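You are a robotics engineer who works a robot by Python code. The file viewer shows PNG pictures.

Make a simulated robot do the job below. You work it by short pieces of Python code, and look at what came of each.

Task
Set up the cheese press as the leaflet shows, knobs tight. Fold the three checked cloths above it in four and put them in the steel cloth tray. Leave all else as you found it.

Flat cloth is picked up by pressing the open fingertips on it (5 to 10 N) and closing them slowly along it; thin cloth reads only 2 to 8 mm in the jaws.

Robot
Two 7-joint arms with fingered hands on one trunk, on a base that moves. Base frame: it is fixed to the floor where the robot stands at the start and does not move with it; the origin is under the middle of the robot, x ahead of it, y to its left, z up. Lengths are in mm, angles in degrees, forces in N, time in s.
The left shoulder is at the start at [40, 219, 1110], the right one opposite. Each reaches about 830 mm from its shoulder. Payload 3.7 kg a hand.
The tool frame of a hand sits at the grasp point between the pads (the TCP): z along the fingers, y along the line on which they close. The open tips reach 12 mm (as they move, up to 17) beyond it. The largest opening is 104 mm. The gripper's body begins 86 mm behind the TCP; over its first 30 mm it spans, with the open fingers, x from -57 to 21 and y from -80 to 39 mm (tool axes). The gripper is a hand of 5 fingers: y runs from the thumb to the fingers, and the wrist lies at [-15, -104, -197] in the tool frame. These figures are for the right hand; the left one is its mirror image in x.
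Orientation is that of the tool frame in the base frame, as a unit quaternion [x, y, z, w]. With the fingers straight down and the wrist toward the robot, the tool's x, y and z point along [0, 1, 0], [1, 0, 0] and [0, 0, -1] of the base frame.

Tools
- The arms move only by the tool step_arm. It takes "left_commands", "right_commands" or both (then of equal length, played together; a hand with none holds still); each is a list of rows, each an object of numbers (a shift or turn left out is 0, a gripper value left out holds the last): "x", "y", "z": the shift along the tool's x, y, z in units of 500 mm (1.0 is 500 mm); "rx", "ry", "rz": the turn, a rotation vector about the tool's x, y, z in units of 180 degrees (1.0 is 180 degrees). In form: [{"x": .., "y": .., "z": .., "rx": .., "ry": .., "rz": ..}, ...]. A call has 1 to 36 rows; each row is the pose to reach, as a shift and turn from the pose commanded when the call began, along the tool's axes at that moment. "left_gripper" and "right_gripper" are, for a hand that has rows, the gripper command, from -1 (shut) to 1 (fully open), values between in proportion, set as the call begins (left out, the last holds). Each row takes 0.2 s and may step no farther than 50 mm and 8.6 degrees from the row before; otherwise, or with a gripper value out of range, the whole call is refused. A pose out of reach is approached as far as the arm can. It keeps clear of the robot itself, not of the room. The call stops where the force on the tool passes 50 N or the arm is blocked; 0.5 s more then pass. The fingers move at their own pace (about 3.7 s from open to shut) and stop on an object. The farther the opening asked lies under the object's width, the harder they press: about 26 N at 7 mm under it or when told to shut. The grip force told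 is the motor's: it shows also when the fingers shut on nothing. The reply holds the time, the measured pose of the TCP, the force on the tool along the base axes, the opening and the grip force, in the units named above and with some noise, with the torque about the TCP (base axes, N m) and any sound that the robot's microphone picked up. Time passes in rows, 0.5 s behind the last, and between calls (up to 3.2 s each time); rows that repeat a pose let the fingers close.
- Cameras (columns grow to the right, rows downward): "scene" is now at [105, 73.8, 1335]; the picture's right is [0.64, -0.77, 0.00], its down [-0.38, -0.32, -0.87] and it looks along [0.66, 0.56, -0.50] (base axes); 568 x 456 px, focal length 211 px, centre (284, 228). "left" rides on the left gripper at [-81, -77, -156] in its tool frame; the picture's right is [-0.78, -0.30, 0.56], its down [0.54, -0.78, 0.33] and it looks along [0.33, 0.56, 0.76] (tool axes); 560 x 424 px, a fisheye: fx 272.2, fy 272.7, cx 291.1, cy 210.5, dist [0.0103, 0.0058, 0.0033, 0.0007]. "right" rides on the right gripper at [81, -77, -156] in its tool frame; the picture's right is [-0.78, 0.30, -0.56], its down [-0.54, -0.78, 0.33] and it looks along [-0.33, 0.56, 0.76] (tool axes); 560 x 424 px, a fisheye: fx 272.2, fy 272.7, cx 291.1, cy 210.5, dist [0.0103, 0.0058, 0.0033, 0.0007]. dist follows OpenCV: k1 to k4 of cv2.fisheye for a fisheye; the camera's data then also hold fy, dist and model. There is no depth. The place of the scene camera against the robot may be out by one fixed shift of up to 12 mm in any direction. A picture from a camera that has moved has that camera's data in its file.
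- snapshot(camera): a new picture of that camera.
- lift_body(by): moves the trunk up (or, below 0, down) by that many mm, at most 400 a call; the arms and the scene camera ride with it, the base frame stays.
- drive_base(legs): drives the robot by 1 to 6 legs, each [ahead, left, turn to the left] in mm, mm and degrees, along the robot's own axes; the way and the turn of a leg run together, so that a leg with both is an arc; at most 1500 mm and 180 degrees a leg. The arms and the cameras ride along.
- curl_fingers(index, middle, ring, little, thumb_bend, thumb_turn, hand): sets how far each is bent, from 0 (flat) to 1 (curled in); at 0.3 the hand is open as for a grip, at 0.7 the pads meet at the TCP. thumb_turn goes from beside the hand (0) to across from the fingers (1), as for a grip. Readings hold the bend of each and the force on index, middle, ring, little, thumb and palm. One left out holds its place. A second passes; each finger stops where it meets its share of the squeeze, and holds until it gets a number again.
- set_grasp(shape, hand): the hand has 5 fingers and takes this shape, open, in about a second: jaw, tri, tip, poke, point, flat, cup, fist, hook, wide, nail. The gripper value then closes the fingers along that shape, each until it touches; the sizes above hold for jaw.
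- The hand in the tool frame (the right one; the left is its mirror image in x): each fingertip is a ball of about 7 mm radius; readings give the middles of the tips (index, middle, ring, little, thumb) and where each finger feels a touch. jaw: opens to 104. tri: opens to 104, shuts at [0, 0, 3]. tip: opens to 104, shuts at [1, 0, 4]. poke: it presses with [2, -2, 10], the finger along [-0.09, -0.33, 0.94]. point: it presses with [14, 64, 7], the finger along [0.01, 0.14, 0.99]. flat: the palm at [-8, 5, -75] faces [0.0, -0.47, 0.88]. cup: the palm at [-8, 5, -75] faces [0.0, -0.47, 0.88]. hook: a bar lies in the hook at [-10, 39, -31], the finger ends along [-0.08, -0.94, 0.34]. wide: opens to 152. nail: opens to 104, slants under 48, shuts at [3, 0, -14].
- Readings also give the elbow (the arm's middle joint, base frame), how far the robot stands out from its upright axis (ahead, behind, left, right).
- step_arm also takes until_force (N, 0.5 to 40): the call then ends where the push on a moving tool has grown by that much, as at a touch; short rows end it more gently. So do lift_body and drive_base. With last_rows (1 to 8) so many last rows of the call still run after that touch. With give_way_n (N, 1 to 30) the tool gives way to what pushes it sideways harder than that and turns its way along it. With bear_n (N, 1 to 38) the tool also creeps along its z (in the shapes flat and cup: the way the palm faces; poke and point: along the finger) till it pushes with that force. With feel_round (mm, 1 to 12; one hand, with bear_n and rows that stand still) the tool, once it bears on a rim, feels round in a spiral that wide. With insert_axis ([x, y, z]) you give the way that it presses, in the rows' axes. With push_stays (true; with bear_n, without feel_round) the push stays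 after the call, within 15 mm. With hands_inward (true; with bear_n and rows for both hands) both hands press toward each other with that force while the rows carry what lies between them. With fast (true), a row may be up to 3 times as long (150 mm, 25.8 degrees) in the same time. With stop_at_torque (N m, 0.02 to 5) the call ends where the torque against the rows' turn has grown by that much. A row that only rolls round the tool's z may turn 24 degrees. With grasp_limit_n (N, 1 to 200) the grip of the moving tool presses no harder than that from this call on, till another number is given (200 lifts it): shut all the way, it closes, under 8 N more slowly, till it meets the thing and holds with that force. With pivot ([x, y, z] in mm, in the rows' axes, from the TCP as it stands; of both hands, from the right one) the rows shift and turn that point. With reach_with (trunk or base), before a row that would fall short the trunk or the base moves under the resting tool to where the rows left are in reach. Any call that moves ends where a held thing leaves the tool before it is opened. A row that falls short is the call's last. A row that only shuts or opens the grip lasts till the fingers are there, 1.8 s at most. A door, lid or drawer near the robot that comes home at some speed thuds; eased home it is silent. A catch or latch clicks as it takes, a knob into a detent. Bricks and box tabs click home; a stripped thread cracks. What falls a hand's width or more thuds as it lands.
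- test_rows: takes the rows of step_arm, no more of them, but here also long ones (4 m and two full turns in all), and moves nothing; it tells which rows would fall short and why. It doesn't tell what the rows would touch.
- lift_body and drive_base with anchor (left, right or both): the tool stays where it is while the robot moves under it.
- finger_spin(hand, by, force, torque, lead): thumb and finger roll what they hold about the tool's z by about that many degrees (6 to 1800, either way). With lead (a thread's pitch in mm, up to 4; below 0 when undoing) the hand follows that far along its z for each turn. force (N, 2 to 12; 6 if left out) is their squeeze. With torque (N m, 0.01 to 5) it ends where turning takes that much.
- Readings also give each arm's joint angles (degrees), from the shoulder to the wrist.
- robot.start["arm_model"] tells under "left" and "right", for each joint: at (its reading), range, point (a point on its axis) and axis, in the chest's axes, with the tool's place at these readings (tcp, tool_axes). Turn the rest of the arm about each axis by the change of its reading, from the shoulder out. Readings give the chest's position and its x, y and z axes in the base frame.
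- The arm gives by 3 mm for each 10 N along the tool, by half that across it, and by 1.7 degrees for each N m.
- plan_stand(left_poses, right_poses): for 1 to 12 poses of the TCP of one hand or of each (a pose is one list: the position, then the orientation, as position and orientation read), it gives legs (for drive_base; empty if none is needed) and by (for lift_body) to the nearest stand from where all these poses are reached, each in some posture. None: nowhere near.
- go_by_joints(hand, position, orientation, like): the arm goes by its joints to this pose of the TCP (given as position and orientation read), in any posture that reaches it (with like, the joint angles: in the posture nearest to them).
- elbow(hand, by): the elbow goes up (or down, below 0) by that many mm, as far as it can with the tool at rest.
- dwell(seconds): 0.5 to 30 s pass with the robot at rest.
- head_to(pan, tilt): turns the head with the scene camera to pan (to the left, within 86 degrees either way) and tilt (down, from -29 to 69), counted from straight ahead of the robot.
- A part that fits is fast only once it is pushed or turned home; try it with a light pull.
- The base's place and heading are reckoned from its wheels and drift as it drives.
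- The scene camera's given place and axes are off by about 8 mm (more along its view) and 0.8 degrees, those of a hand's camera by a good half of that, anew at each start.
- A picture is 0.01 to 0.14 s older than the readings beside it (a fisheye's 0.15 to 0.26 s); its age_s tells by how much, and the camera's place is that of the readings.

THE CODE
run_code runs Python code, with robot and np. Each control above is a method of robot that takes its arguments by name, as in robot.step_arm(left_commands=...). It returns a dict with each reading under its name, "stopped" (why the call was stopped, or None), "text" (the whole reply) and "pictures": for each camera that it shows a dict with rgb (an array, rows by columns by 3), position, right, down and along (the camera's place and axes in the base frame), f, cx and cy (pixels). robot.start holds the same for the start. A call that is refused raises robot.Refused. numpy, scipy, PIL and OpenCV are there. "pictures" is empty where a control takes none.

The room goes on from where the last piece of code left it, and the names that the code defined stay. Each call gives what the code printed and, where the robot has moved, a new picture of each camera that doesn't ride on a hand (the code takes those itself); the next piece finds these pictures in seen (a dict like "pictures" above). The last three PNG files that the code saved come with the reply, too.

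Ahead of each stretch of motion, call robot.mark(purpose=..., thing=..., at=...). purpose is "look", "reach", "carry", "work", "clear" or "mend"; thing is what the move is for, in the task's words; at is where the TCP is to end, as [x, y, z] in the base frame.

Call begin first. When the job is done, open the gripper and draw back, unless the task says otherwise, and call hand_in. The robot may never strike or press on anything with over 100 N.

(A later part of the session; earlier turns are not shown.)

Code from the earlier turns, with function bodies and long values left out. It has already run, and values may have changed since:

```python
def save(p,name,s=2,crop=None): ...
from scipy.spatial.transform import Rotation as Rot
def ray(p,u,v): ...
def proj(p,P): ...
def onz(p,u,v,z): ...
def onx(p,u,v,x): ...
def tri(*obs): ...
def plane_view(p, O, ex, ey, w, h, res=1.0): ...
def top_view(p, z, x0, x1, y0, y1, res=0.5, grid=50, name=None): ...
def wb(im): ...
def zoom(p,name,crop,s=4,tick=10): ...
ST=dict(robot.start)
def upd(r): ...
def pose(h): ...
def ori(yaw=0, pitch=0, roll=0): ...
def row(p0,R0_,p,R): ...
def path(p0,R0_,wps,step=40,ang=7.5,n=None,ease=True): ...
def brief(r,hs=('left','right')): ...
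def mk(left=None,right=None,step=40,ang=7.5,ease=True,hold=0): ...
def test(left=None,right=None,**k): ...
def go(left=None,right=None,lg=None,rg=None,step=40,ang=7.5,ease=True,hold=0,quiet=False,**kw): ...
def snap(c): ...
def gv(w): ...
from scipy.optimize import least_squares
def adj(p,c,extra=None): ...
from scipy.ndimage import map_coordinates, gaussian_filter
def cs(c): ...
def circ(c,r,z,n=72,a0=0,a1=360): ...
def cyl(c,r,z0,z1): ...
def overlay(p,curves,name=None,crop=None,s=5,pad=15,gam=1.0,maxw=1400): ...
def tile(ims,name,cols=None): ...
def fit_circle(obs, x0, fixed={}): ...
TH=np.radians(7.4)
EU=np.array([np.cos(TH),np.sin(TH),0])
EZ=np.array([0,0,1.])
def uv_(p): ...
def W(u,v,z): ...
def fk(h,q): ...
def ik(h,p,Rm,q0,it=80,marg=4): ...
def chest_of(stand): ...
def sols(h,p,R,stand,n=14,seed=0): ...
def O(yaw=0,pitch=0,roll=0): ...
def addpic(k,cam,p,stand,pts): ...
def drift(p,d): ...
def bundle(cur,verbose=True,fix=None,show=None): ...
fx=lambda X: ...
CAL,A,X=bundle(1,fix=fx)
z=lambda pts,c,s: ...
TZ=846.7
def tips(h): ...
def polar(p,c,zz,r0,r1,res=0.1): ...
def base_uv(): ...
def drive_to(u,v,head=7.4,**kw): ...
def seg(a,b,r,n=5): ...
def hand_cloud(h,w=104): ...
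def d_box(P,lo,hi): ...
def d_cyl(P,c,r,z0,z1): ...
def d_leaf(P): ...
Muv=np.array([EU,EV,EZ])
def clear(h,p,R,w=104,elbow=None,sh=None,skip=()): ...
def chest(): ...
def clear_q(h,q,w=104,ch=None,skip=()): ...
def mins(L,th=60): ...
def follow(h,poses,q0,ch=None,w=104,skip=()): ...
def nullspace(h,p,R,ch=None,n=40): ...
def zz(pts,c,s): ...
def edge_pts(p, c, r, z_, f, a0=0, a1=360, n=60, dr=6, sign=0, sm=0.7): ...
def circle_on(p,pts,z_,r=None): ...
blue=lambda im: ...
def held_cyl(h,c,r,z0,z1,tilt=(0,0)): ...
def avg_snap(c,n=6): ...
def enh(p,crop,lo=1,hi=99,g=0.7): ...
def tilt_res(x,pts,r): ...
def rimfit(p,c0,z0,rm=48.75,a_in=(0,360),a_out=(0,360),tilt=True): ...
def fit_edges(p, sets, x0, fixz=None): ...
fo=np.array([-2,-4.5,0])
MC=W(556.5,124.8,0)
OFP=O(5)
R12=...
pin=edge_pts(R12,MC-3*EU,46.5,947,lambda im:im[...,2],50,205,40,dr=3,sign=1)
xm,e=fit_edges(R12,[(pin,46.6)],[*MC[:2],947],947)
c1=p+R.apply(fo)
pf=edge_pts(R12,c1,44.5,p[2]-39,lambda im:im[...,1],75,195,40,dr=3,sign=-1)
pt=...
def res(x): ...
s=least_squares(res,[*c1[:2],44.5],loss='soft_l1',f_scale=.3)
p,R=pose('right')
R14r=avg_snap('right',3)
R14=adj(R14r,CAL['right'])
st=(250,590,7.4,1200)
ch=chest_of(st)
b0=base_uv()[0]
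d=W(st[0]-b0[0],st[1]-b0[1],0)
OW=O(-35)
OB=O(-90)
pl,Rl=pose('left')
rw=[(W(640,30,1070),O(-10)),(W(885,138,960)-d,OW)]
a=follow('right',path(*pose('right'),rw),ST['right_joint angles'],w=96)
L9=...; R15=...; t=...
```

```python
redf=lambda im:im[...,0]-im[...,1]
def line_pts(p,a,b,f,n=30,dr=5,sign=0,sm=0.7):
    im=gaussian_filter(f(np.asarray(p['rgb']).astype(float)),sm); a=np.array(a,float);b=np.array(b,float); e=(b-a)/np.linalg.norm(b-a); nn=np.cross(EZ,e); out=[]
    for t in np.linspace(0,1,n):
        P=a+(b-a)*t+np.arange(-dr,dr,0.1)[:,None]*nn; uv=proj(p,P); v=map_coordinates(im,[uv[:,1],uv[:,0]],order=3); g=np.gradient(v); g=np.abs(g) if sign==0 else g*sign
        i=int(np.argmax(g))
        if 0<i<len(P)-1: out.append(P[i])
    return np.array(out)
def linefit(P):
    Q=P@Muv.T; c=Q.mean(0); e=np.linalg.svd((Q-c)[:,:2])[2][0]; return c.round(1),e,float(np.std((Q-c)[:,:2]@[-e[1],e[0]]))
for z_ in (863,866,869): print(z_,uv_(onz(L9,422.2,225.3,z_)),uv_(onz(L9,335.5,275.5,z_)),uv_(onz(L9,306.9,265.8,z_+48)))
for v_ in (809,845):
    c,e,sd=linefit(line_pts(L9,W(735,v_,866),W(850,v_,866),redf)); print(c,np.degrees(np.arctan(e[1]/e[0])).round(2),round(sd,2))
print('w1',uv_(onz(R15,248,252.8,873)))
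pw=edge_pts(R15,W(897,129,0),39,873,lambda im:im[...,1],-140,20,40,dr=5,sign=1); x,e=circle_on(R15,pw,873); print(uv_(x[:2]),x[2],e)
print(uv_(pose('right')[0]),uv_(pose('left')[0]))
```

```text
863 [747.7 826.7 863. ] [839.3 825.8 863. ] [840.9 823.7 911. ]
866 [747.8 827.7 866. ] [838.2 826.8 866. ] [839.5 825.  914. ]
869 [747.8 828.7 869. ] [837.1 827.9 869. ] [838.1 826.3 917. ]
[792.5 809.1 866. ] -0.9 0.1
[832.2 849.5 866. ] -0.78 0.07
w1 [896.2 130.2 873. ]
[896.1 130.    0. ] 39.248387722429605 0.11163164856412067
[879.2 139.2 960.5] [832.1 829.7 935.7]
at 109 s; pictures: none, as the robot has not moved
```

```python
OB=O(-90.9)
pl=W(835,826.9,860.5); pr=W(896.1,130.1,865.5)+3*OW.apply([1,0,0])
go(left=[(pl+[0,0,22],OB)],right=[(pr+[0,0,60],OW),(pr+[0,0,22],OW)],quiet=True)
r=go(left=[(pl,OB)],right=[(pr,OW)],step=10,until_force=4)
if not r['stopped']:
    go(left=[(pl,OB)],right=[(pr,OW)],lg=gv(20),rg=62/76-1,hold=7,grasp_limit_n=30)
    for h in('left','right'): print(ST[h+'_fingertips'],ST.get(h+'_touch'))
    L10=adj(avg_snap('left',3),CAL['left']); R16=adj(avg_snap('right',2),CAL['right'])
    zoom(L10,'a.png',(230,130,480,350),5); zoom(R16,'b.png',(210,170,390,350),5)
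```

```text
t 112.4 stopped: None
left p [721.6, 927.5, 860.5] y [ 0.11 -0.99  0.  ] z [-0. -0. -1.] F [-0.1, -0.1, 0.3] T [0.04, -0.02, 0.0] w 58.2 gf 0.2 ff [0.0, 0.1, 0.0, 0.0, 0.0, 0.1] q [63.0, 24.1, -42.2, 36.5, 84.5, -88.2, -89.2] el [431.1, 994.0, 1078.1]
right p [872.9, 247.3, 866.4] y [ 0.88 -0.47 -0.  ] z [-0. -0. -1.] F [-0.3, 0.5, 0.2] T [-0.06, -0.03, -0.02] w 96.1 gf 0.1 ff [0.1, 0.0, 0.0, 0.1, 0.1, 0.1] q [78.3, 43.1, -95.9, 49.3, -119.1, 48.8, -123.2] el [491.2, 239.0, 1146.9]
  >> left joints allow a turn about the tool's z of: [10.0, -210.0]
  >> right joints allow a turn about the tool's z of: [40.0, -20.0]
t 115.2 stopped: None
left p [721.5, 927.4, 860.2] y [ 0.11 -0.99  0.  ] z [ 0.01 -0.   -1.  ] F [0.0, -1.1, 0.6] T [0.01, -0.03, -0.06] w 31.5 gf 26.8 ff [14.1, 6.6, 3.9, 0.0, 23.9, 0.1] q [62.6, 24.4, -42.0, 37.2, 84.6, -88.0, -89.4] el [428.9, 996.0, 1076.1]
right p [873.0, 246.7, 865.2] y [ 0.88 -0.47 -0.  ] z [-0.  0. -1.] F [1.2, -0.2, 0.2] T [-0.02, 0.04, -0.05] w 69.3 gf 26.3 ff [13.9, 8.7, 2.3, 0.1, 23.7, 0.0] q [78.2, 43.0, -95.9, 49.1, -119.0, 48.7, -123.3] el [491.2, 239.0, 1146.9]
  >> left joints allow a turn about the tool's z of: [10.0, -210.0]
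  >> right joints allow a turn about the tool's z of: [40.0, -20.0]
[[-4.6, 24.5, 3.1], [10.6, 24.2, 3.5], [27.8, 23.0, -0.4], [42.0, 21.2, -12.4], [-0.2, -22.8, 2.5]] [[-5.1, 19.5, 3.2], [10.9, 18.8, 2.5], [27.0, 19.1, 2.5], None, [-0.5, -17.3, 3.5]]
[[5.9, 43.4, 4.6], [-10.4, 45.7, 4.0], [-28.4, 42.0, -0.3], [-42.6, 38.8, -12.2], [1.2, -40.3, 3.3]] [[4.6, 40.2, 3.9], [-9.9, 42.8, 3.7], [-24.4, 37.9, -0.2], None, [0.4, -34.3, 2.9]]
at 115 s; pictures: scene, a.png, b.png
```

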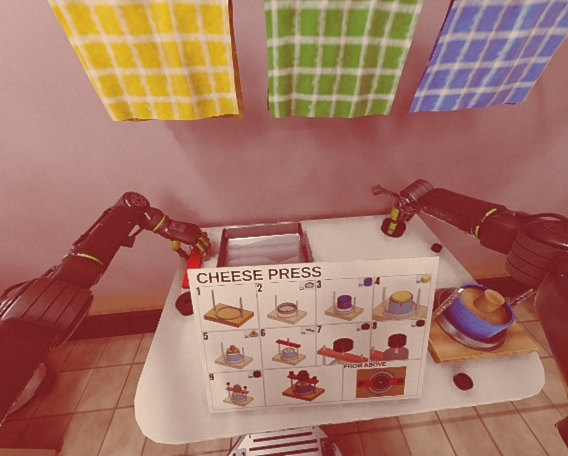

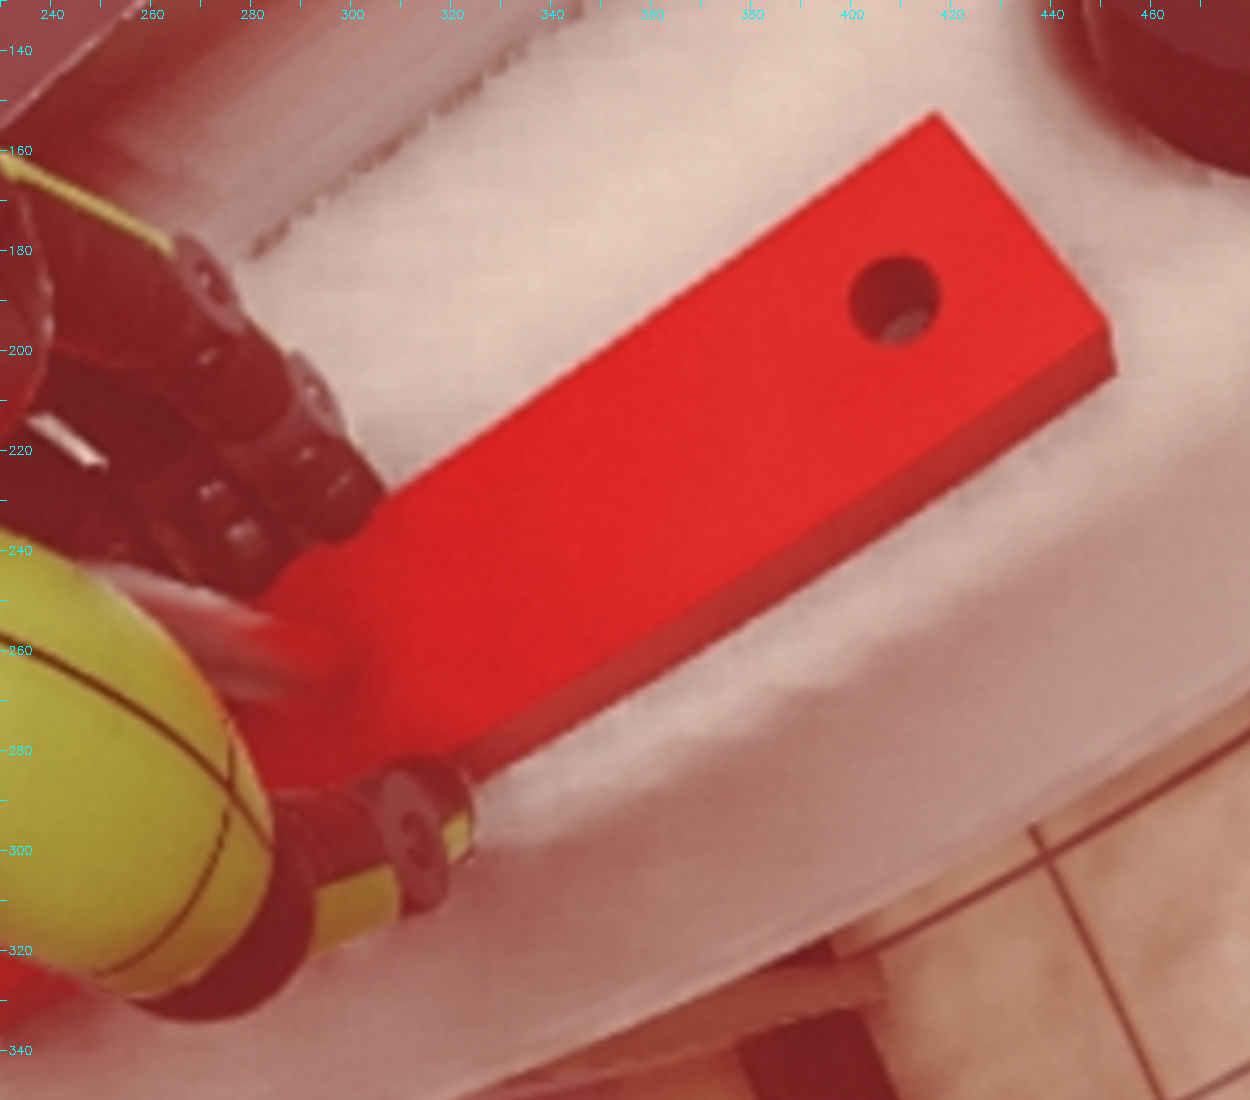

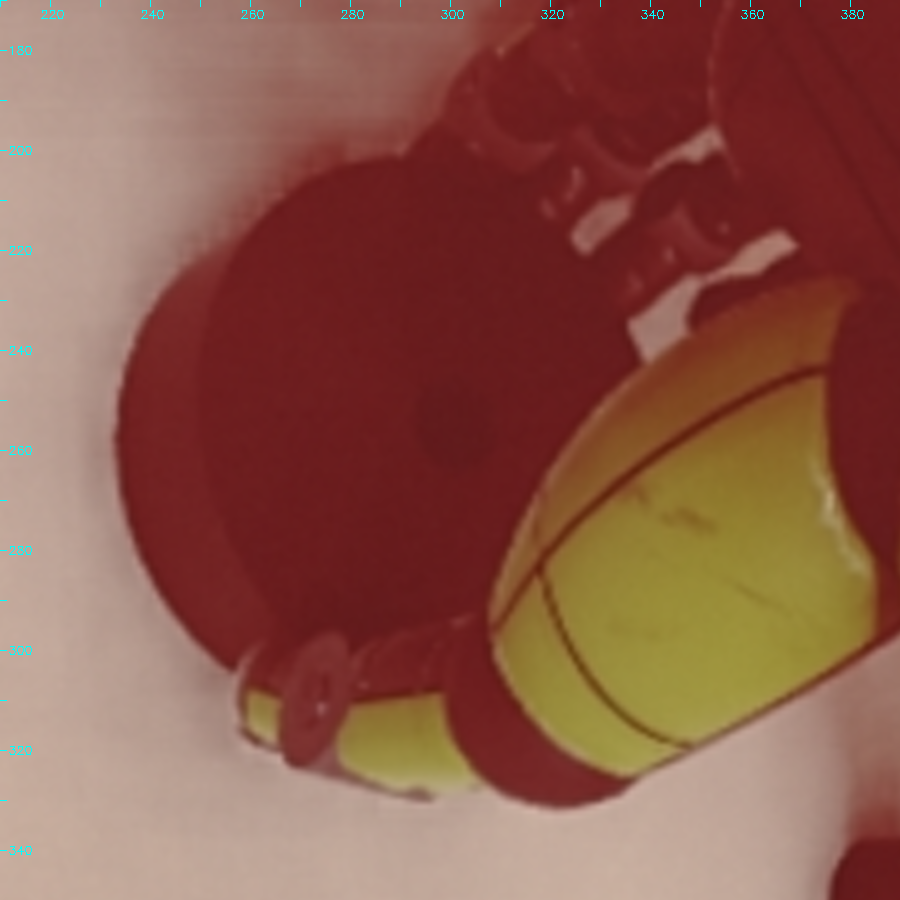

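```python
st2=(105,205,7.4,1200); b0=base_uv()[0]; ch2=chest_of(st2)
pl,Rl=pose('left'); pr,Rr=pose('right')
lw=[(pl+[0,0,60],OB),(W(770,850,1040),O(-80)),(W(680,800,1160),O(-50)),(W(640,730,1180),O(-35))]
rw=[(pr+[0,0,50],OW),(W(840,190,980),O(-25)),(W(781,257,1050),O(-10))]
a=follow('left',path(pl,Rl,lw),ST['left_joint angles'],w=36); b=follow('right',path(pr,Rr,rw),ST['right_joint angles'],w=78); print(a,b)
for h,q in(('left',a['q']),('right',b['q'])):
    print(h,mins([clear_q(h,q,60,chest_of((b0[0]+(st2[0]-b0[0])*t,b0[1]+(st2[1]-b0[1])*t,7.4,1200))) for t in np.linspace(0,1,12)],100))
d=W(st2[0]-b0[0],st2[1]-b0[1],0)
print(follow('left',path(lw[-1][0]+d,lw[-1][1],[(W(545,160,1140),O(-8)),(W(556,121,1060),O(0)),(W(556,121,985),O(0))]),a['q'],ch2,w=36))
t=test(left=lw,right=rw,step=32)
```

```text
{'q': array([  80.,   42.,  -37.,  123.,   83., -105.,   37.]), 'err': np.float64(0.001), 'margin': 10, 'clear': {'table': 19, 'cloths': 36, 'tray': 25}} {'q': array([  99.,   64.,  -92.,  103., -114.,   71., -128.]), 'err': np.float64(0.001), 'margin': 41, 'clear': {'wall': 30, 'table': 26, 'cloths': 42}}
left {'leaflet': 60, 'cloths': 94}
right {'rodR': 93, 'cloths': 58}
{'q': array([  75.,    4.,  -79.,  101.,   39., -102.,   86.]), 'err': np.float64(0.0), 'margin': 4, 'clear': {'leaflet': 49, 'rodL': 46}}
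15 rows: every row is in reach
left fingertips at the last pose, as now bent (base frame): [[560.0, 791.0, 1177.0], [568.0, 805.0, 1177.0], [575.0, 820.0, 1180.0], [579.0, 834.0, 1192.0], [521.0, 817.0, 1177.0]]
right fingertips at the last pose, as now bent (base frame): [[784.0, 359.0, 1046.0], [785.0, 342.0, 1046.0], [780.0, 325.0, 1050.0], [777.0, 310.0, 1062.0], [700.0, 358.0, 1047.0]]
at 115 s; pictures: scene
```

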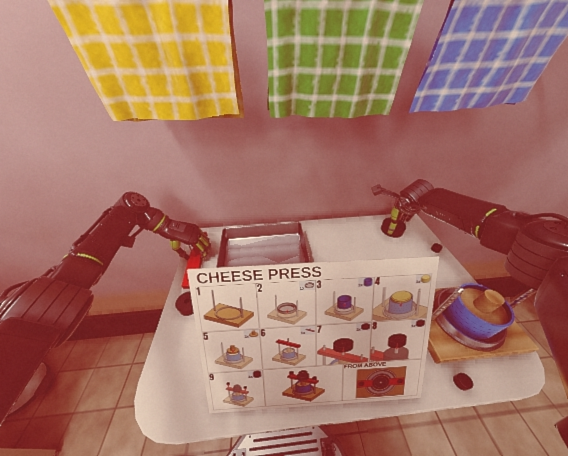

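```python
robot.mark(purpose="carry",thing="red bar",at=W(556,121,990).round().tolist())
go(left=lw,right=rw,step=32)
print(ST.get('left_touch'),ST.get('right_touch'))
if ST['left_grip_width']>25 and ST['right_grip_width']>60:
    drive_to(112,195); upd(robot.head_to(pan=0,tilt=42))
    lw=[(W(535,190,1150),O(-14)),(W(553,125,1095),O(-1)),(W(556,121,1055),O(0))]
    print(follow('left',path(*pose('left'),lw),ST['left_joint angles'],w=36),uv_(pose('left')[0]),uv_(pose('right')[0]))
    t=test(left=lw,step=30)
    L11=adj(avg_snap('left',3),CAL['left']); zoom(L11,'a.png',(230,100,560,424),3.5)
```

```text
t 118.8 stopped: None
left p [541.4, 806.0, 1180.4] y [ 0.89 -0.46 -0.01] z [-0.  0. -1.] F [0.1, -0.1, -4.2] T [0.0, 0.01, 0.01] w 28.8 gf 25.9 ff [13.9, 6.8, 1.9, 0.0, 22.4, 0.1] q [85.4, 44.3, -43.1, 122.3, 85.7, -101.1, 38.3] el [387.0, 1085.0, 1194.2]
right p [740.6, 354.7, 1049.8] y [ 1.   -0.04 -0.  ] z [ 0.    0.01 -1.  ] F [-0.5, 0.0, -9.3] T [0.05, -0.02, 0.01] w 69.3 gf 26.0 ff [13.4, 8.3, 2.6, 0.0, 23.5, 0.0] q [97.5, 65.3, -90.0, 103.3, -113.2, 70.6, -129.2] el [411.0, 150.9, 1217.9]
  >> left joints allow a turn about the tool's z of: [180.0, -170.0]
  >> right joints allow a turn about the tool's z of: [150.0, -30.0]
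[[-6.6, 20.4, 4.4], [10.5, 20.2, 4.9], [30.9, 18.5, 6.6], None, [0.6, -18.8, 3.7]] [[5.9, 40.7, 3.7], [-9.9, 40.8, 4.3], [-24.5, 37.6, 0.4], None, [-0.7, -35.2, 3.9]]
drive [-127.3 -402.7    0. ] None (array([106.4, 194.3]), 6.6)
{'q': array([  86.,    6.,  -75.,  105.,   51., -107.,   88.]), 'err': np.float64(0.0), 'margin': 6, 'clear': {'leaflet': 59}} [ 507.6  322.4 1180.2] [ 643.6 -151.2 1049.8]
10 rows: every row is in reach
left fingertips at the last pose, as now bent (base frame): [[560.0, 188.0, 1052.0], [558.0, 205.0, 1052.0], [553.0, 222.0, 1056.0], [551.0, 236.0, 1067.0], [513.0, 189.0, 1052.0]]
at 123 s; pictures: scene, a.png
```

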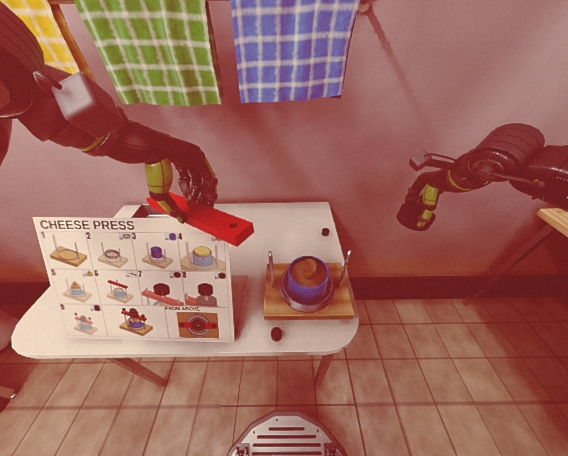

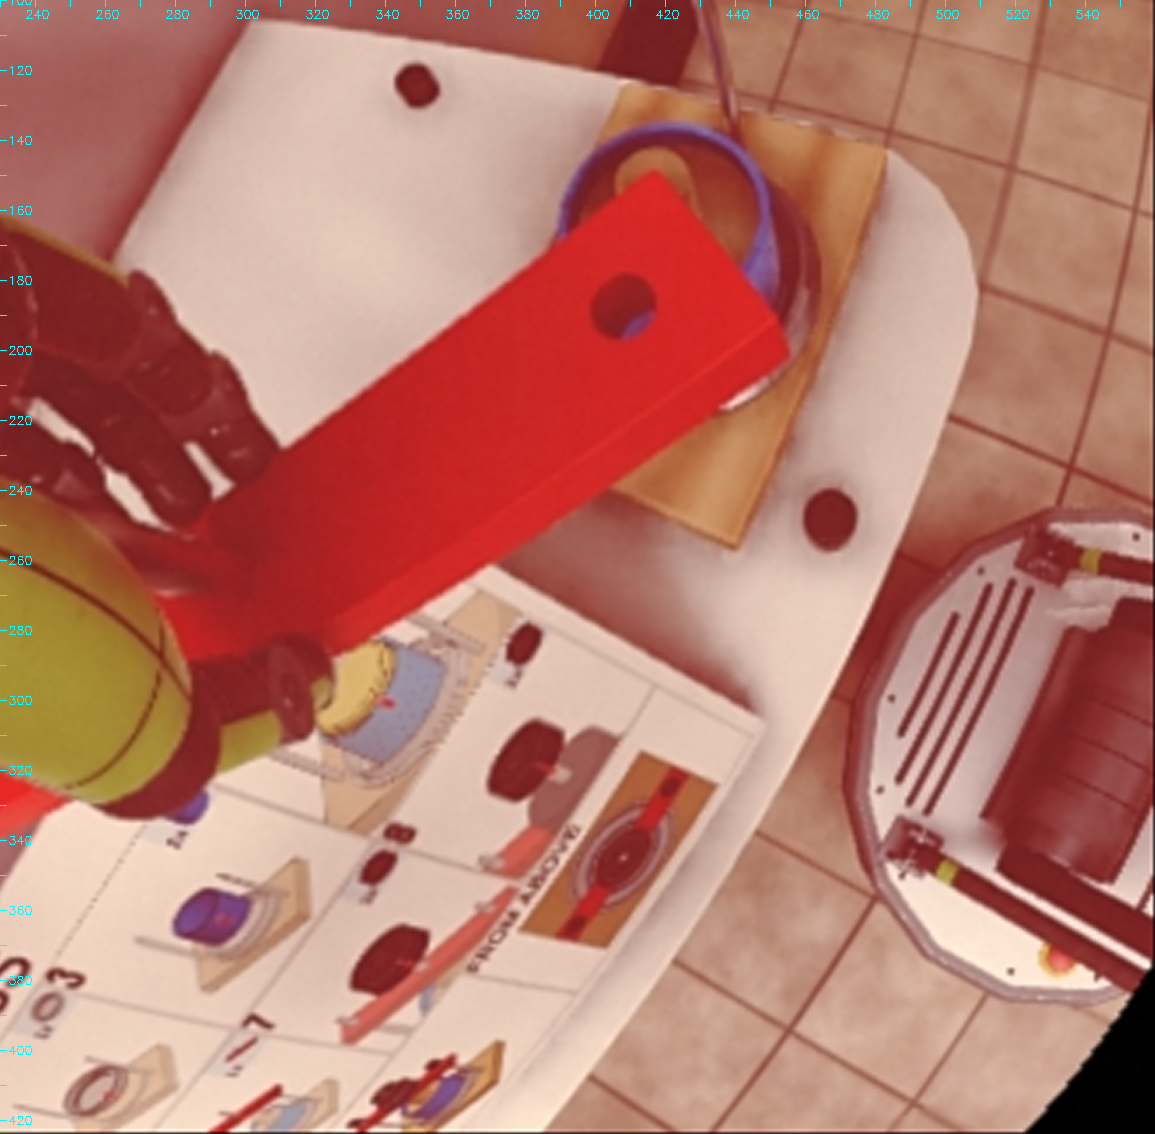

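```python
def edge2d(p,uv,nrm,f,dr=3.0,sign=0,sm=0.6,cache={}):
    im=gaussian_filter(f(np.asarray(p['rgb']).astype(float)),sm); s=np.arange(-dr,dr+.01,0.05); out=[]
    for a,n in zip(uv,nrm):
        q=a+s[:,None]*n; v=map_coordinates(im,[q[:,1],q[:,0]],order=3,mode='nearest'); g=np.gradient(v); g=np.abs(g) if sign==0 else g*sign
        i=int(np.argmax(g)); out.append(q[i] if 0<i<len(s)-1 else [np.nan,np.nan])
    return np.array(out)
def fit_model(views,x0,curves,prior,iters=3,drs=(5,3,2)):
    # views: list of (pic,T) ; curves(x) -> list of (view index, 3D points, f); prior(x)->list
    x=np.array(x0,float)
    for it in range(iters):
        data=[]
        for vi,P,f in curves(x):
            uv=proj(views[vi],P); t=np.gradient(uv,axis=0); t/=np.linalg.norm(t,axis=1)[:,None]; n=np.stack([-t[:,1],t[:,0]],1)
            e=edge2d(views[vi],uv,n,f,drs[min(it,len(drs)-1)]); data.append((e,n,~np.isnan(e[:,0])))
        def res(x): return np.concatenate([((proj(views[vi],P)-e)*n).sum(1)[m]/0.3 for (vi,P,f),(e,n,m) in zip(curves(x),data)]+[prior(x)])
        s=least_squares(res,x,loss='cauchy',f_scale=1.5,x_scale=1,diff_step=None); x=s.x
    return x,[round(float(np.median(np.abs(((proj(views[vi],P)-e)*n).sum(1)[m]))),2) if m.any() else None for (vi,P,f),(e,n,m) in zip(curves(x),data)]
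Gf=lambda im:im[...,1]; Rf=lambda im:im[...,0]
def ln(a,b,n=20): return np.linspace(np.array(a,float),np.array(b,float),n)
def bar_edges(hl,hw,th,hr,hx=91.5):
    # object frame = left tool axes; origin top-face centre, z down; near end is -x
    return [(ln((-hl+3,hw,0),(-15,hw,0)),redf),(ln((-hl,hw-3,0),(-hl,-hw+3,0),10),redf),(ln((-hl+3,-hw,th),(-18,-hw,th)),redf),(ln((-hl+3,-hw,0),(-18,-hw,0)),Rf),(circ((-hx,0),hr,0,16,-20,200),Rf)]
def T6(x,p,R): return lambda P:p+R.apply(Rot.from_rotvec(np.radians(x[3:6])).apply(P)+x[:3])
pL10=(W(835,826.9,860.2),None)
def tool_of(pic,cam):  # tool pose that belongs to a raw hand picture
    return pic['tool']
p10=np.array([721.5,927.4,860.2]); 
Mcam=lambda p:np.array([p['right'],p['down'],p['along']]).T
p11,R11_=pose('left'); R10_=Rot.from_matrix(Mcam(L10)@Mcam(L11).T)*R11_; p10=L10['position']+Mcam(L10)@Mcam(L11).T@(p11-L11['position']); print(p10)
x,e=fit_model([L10],[4,0,-5,0,0,0,111,18,18,6.1],lambda x:[(0,T6(x,p10,R10_)(P),f) for P,f in bar_edges(*x[6:10])],lambda x:[(x[2]+5)/0.1,x[3]/.2,x[4]/.2,(x[6]-111)/5])
print(x.round(2),e); BD=x[6:10].copy(); xb0=x[:6].copy()
x,e=fit_model([L11],xb0,lambda x:[(0,T6(x,p11,R11_)(P),f) for P,f in bar_edges(*BD)],lambda x:list((x-xb0)/[2,2,3,8,4,4]),4,(7,4,2,2))
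print(x.round(2),e); xb=x.copy()
def bar_all(x,p,R):
    hl,hw,th,hr=BD; T=T6(x,p,R); C=[(hl,hw),(hl,-hw),(-hl,-hw),(-hl,hw),(hl,hw)]
    return [T(ln((*C[i],z_),(*C[i+1],z_),25 if i%2 else 8)) for i in range(4) for z_ in(0,th)]+[T(circ((s*91.5,0),hr,0,14)) for s in(1,-1)]
S10r=avg_snap('scene',4); S10=adj(S10r,CAL['scene'])
overlay(L11,bar_all(xb,p11,R11_),'a.png',(225,135,470,350),5); overlay(S10,bar_all(xb,p11,R11_),'b.png',None,9)
```

```text
[721.57050275 926.84506844 860.16499297]
[ 4.140e+00 -2.630e+00 -5.000e+00  2.000e-02  3.000e-02 -1.770e+00
  1.110e+02  1.851e+01  1.717e+01  5.910e+00] [0.05, 0.07, 0.05, 0.11, 0.11]
[ 3.75 -2.1  -2.59  3.92 -5.58 -0.41] [0.09, 0.11, 0.15, 0.48, 0.15]
at 123 s; pictures: a.png, b.png
```

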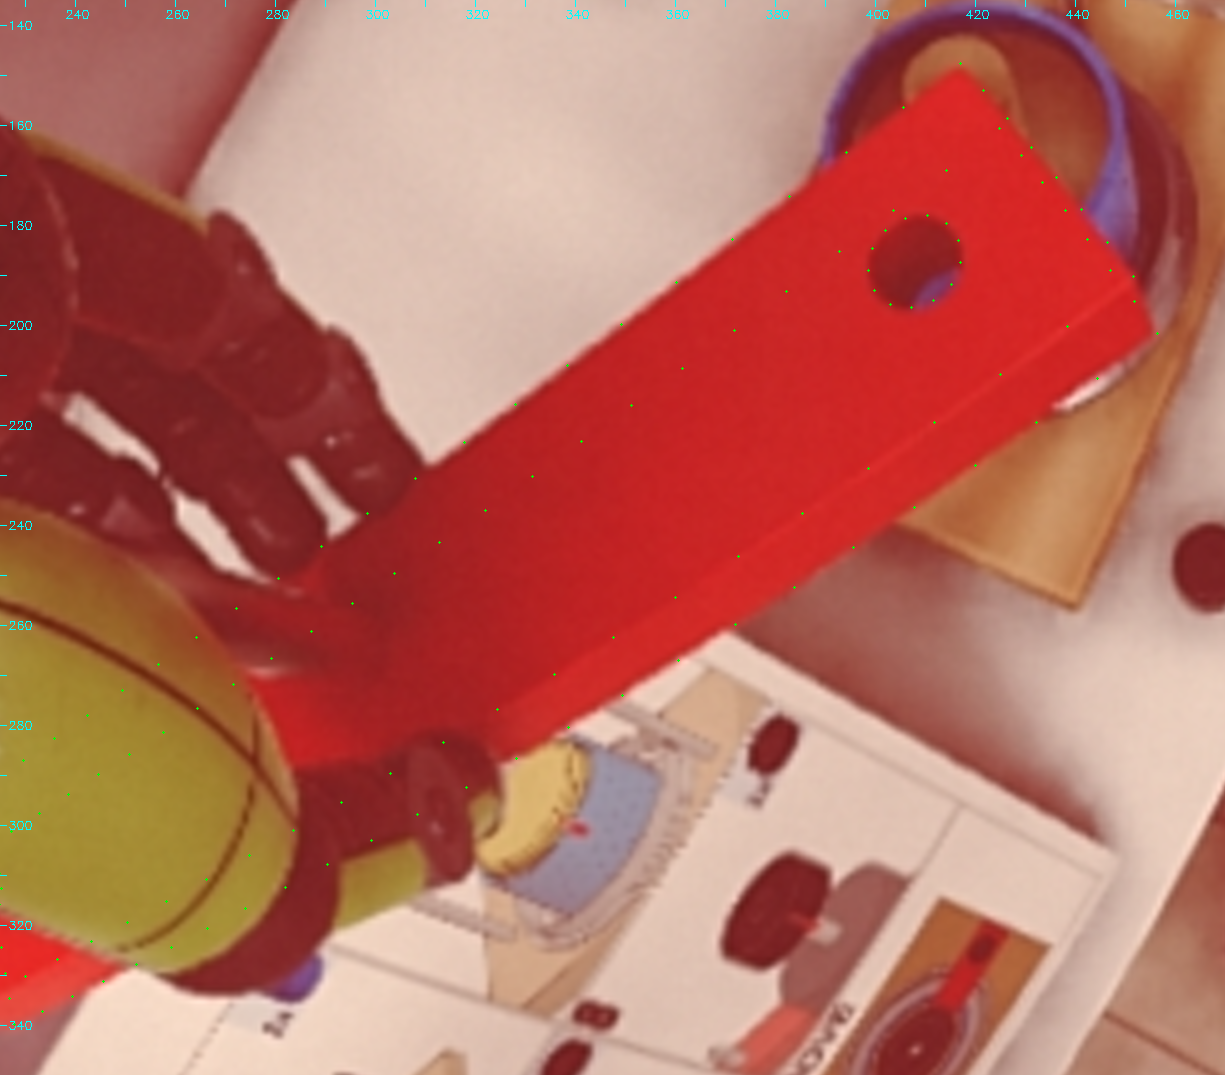

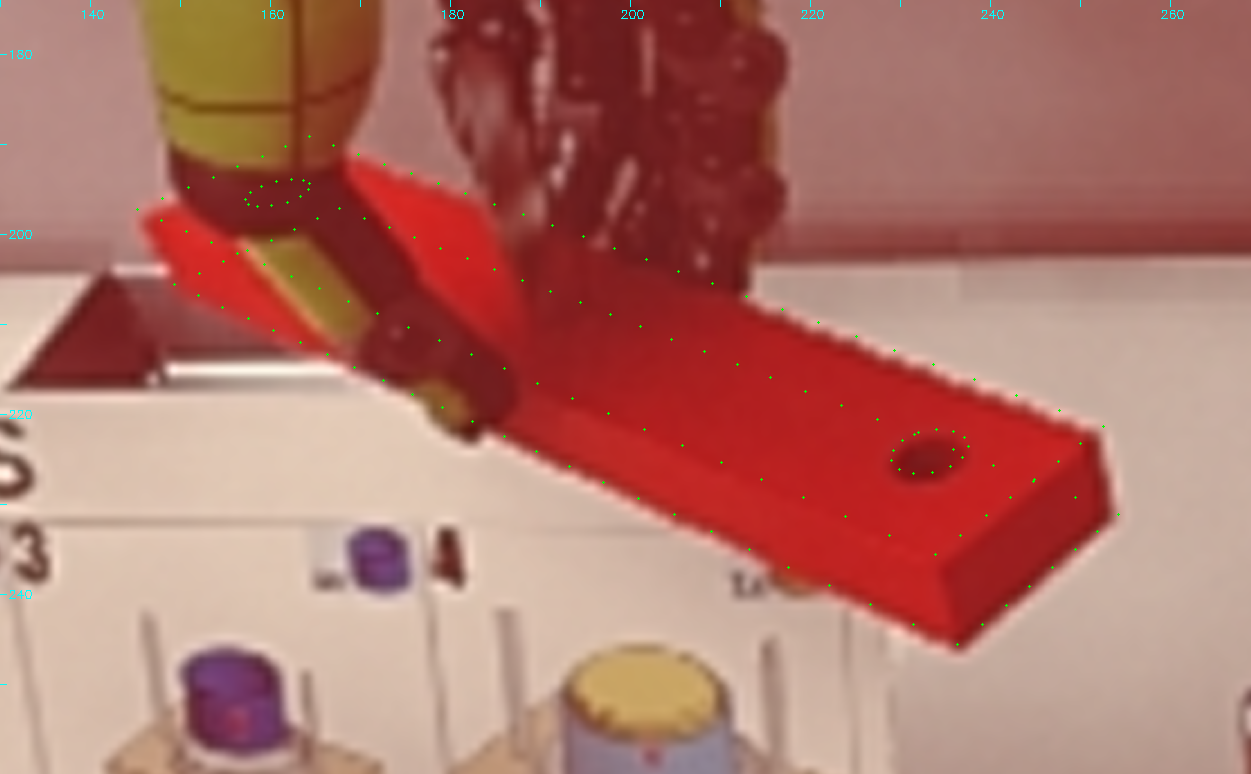

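```python
def bar_scene_edges():
    hl,hw,th,hr=BD
    return [(ln((-hl+3,hw,0),(-45,hw,0),12),redf),(ln((-hl+3,-hw,th),(-25,-hw,th),14),redf),(ln((25,-hw,th),(hl-5,-hw,th),10),redf),(ln((-hl,hw-3,th),(-hl,-hw+3,th),6),redf)]
def fit_bar(Lp,Sp,x0,se=None):
    p,R=pose('left'); se=se or bar_scene_edges()
    def cv(x): return [(0,T6(x,p,R)(P),f) for P,f in bar_edges(*BD)]+[(1,T6(x,p,R)(P)+x[6:9],f) for P,f in se]
    x,e=fit_model([Lp,Sp],list(x0)+[0,0,0],cv,lambda x:list((x[:6]-x0)/[2,2,3,6,6,3])+list(x[6:9]/3),4,(4,3,2,2)); print(x.round(2),e); return x
x=fit_bar(L11,S10,xb); xb=x[:6].copy()
def tool_for_bar(c,yaw,xb,tilt=(0,0)):
    # c: wanted place of the bar's top-face centre
    Rb=O(yaw)*Rot.from_euler('xy',tilt,degrees=True); Rt=Rb*Rot.from_rotvec(np.radians(xb[3:6])).inv(); return c-Rt.apply(xb[:3]),Rt
pt,Rt=tool_for_bar(W(555,127,1056),0,xb)
lw=[(W(535,190,1150),O(-14)),(pt+[-2,3,35],Rt),(pt,Rt)]
print(follow('left',path(*pose('left'),lw),ST['left_joint angles'],w=36))
t=test(left=lw,step=30)
```

```text
[ 3.73 -2.05 -2.4   3.88 -5.71 -0.38  2.36  1.68 -3.96] [0.05, 0.1, 0.15, 0.48, 0.17, 0.05, 0.12, 0.4, 0.16]
{'q': array([  88.,    4.,  -79.,  104.,   48., -109.,   87.]), 'err': np.float64(0.0), 'margin': 4, 'clear': {}}
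10 rows: every row is in reach
left fingertips at the last pose, as now bent (base frame): [[561.0, 191.0, 1051.0], [559.0, 207.0, 1052.0], [554.0, 224.0, 1058.0], [551.0, 237.0, 1071.0], [514.0, 192.0, 1049.0]]
at 123 s; pictures: scene
```

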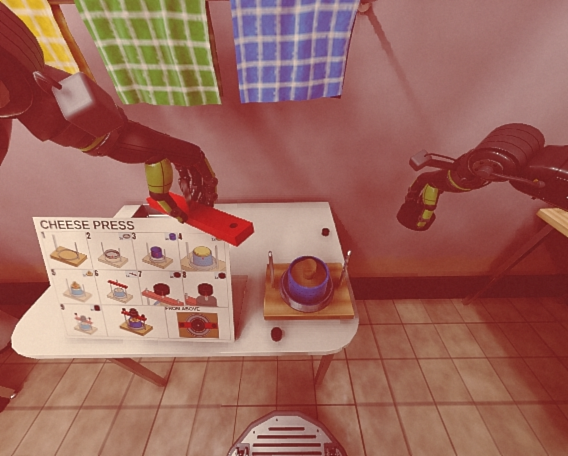

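```python
lw=[(W(535,185,1160),O(-14)),(pt+[-2,3,40],Rt),(pt,Rt)]
t=test(left=lw,step=30)
if 'every row' in t['text']:
    go(left=lw,step=30); print(ST.get('left_touch'))
    L12=adj(avg_snap('left',4),CAL['left']); S11=adj(avg_snap('scene',4),CAL['scene'])
    x=fit_bar(L12,S11,xb); p,R=pose('left')
    rods=[ln(W(557,v_,871),W(557,v_,1017),12) for v_ in(218.8,35.7)]
    overlay(L12,bar_all(x,p,R)+rods,'a.png',(225,135,480,424),4); overlay(S11,bar_all(x,p,R)+rods,'b.png',None,10)
```

```text
11 rows: every row is in reach
left fingertips at the last pose, as now bent (base frame): [[561.0, 191.0, 1051.0], [559.0, 207.0, 1052.0], [554.0, 224.0, 1058.0], [551.0, 237.0, 1071.0], [514.0, 192.0, 1049.0]]
t 126.6 stopped: None
left p [536.6, 194.4, 1054.6] y [0.99 0.12 0.07] z [ 0.06  0.11 -0.99] F [-0.3, 0.1, -4.2] T [-0.03, -0.05, -0.01] w 28.8 gf 26.3 ff [14.0, 6.3, 1.9, 0.0, 22.6, 0.0] q [100.8, 5.2, -90.9, 104.2, 60.4, -98.2, 95.2] el [407.1, 472.1, 1256.9]
  >> left joints allow a turn about the tool's z of: [180.0, -90.0]
[[-6.6, 20.4, 3.8], [10.3, 19.5, 4.9], [32.1, 19.0, 7.0], None, [-0.3, -17.6, 2.3]]
[ 3.94 -2.51 -3.02  3.93 -5.43 -0.41 -0.74 -2.44  2.33] [0.1, 0.08, 0.08, 0.3, 0.15, 0.3, 0.15, 0.1, 0.12]
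at 127 s; pictures: scene, a.png, b.png
```

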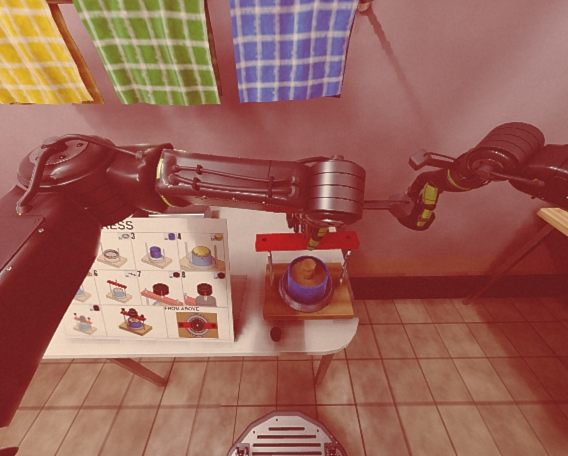

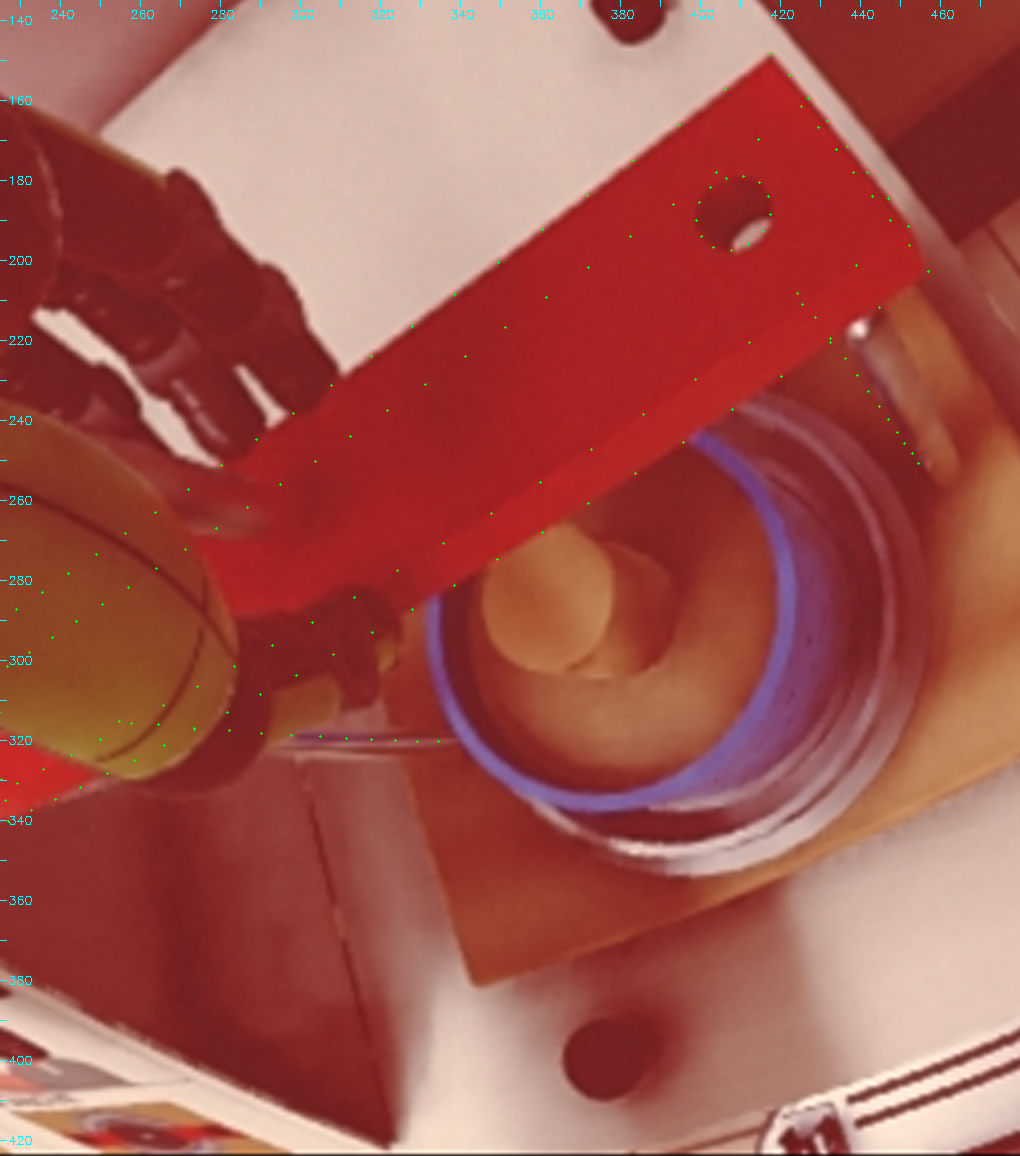

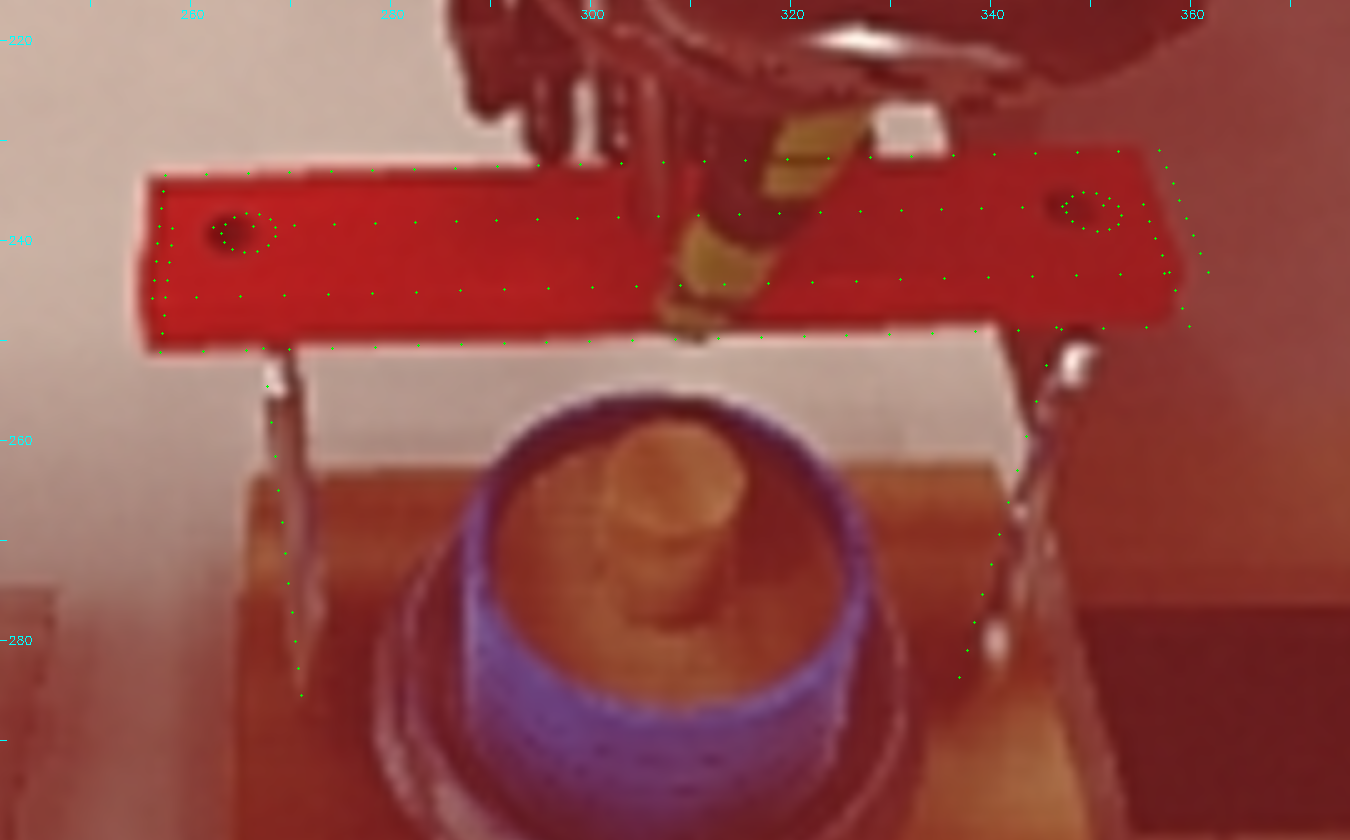

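```python
xb=x[:6].copy()
tile([zoom(enh(L12,(420,200,480,270),g=0.9),None,(415,195,485,275),12),zoom(enh(L12,(285,300,350,345),g=0.8),None,(280,295,360,390),10)],'a.png')
p,R=pose('left')
def press_curves(x):
    T=lambda P:W(x[0],x[1],x[2])+Rot.from_euler('z',x[3]+7.4,degrees=True).apply(P)
    return T
def pc(x):
    T=press_curves(x)
    return [(0,T(ln((-81,108,0),(-81,-15,0),30)),Gf),(0,T(ln((-75,111.7,0),(-20,111.7,0),14)),Gf),(0,T(circ((x[4],x[5]),46.6,72,50,60,255)),lambda im:im[...,2])]
xp,e=fit_model([L12],[555,122,871,0,-3,-2],pc,lambda x:[(x[2]-871)/3,(x[4]+3.5)/1,(x[5]+2)/1],4,(5,3,2,2)); print(xp.round(2),e)
T=press_curves(xp)
overlay(L12,[c for _,c,_ in pc(xp)]+[T(ln((0,s*91.6,0),(0,s*91.6,146),20)) for s in(1,-1)],'b.png',(280,190,490,400),5.5)
```

```text
[ 5.4973e+02  1.2002e+02  8.7622e+02 -1.3300e+00 -9.7000e-01 -7.9000e-01] [0.17, 0.23, 0.1]
at 127 s; pictures: a.png, b.png
```

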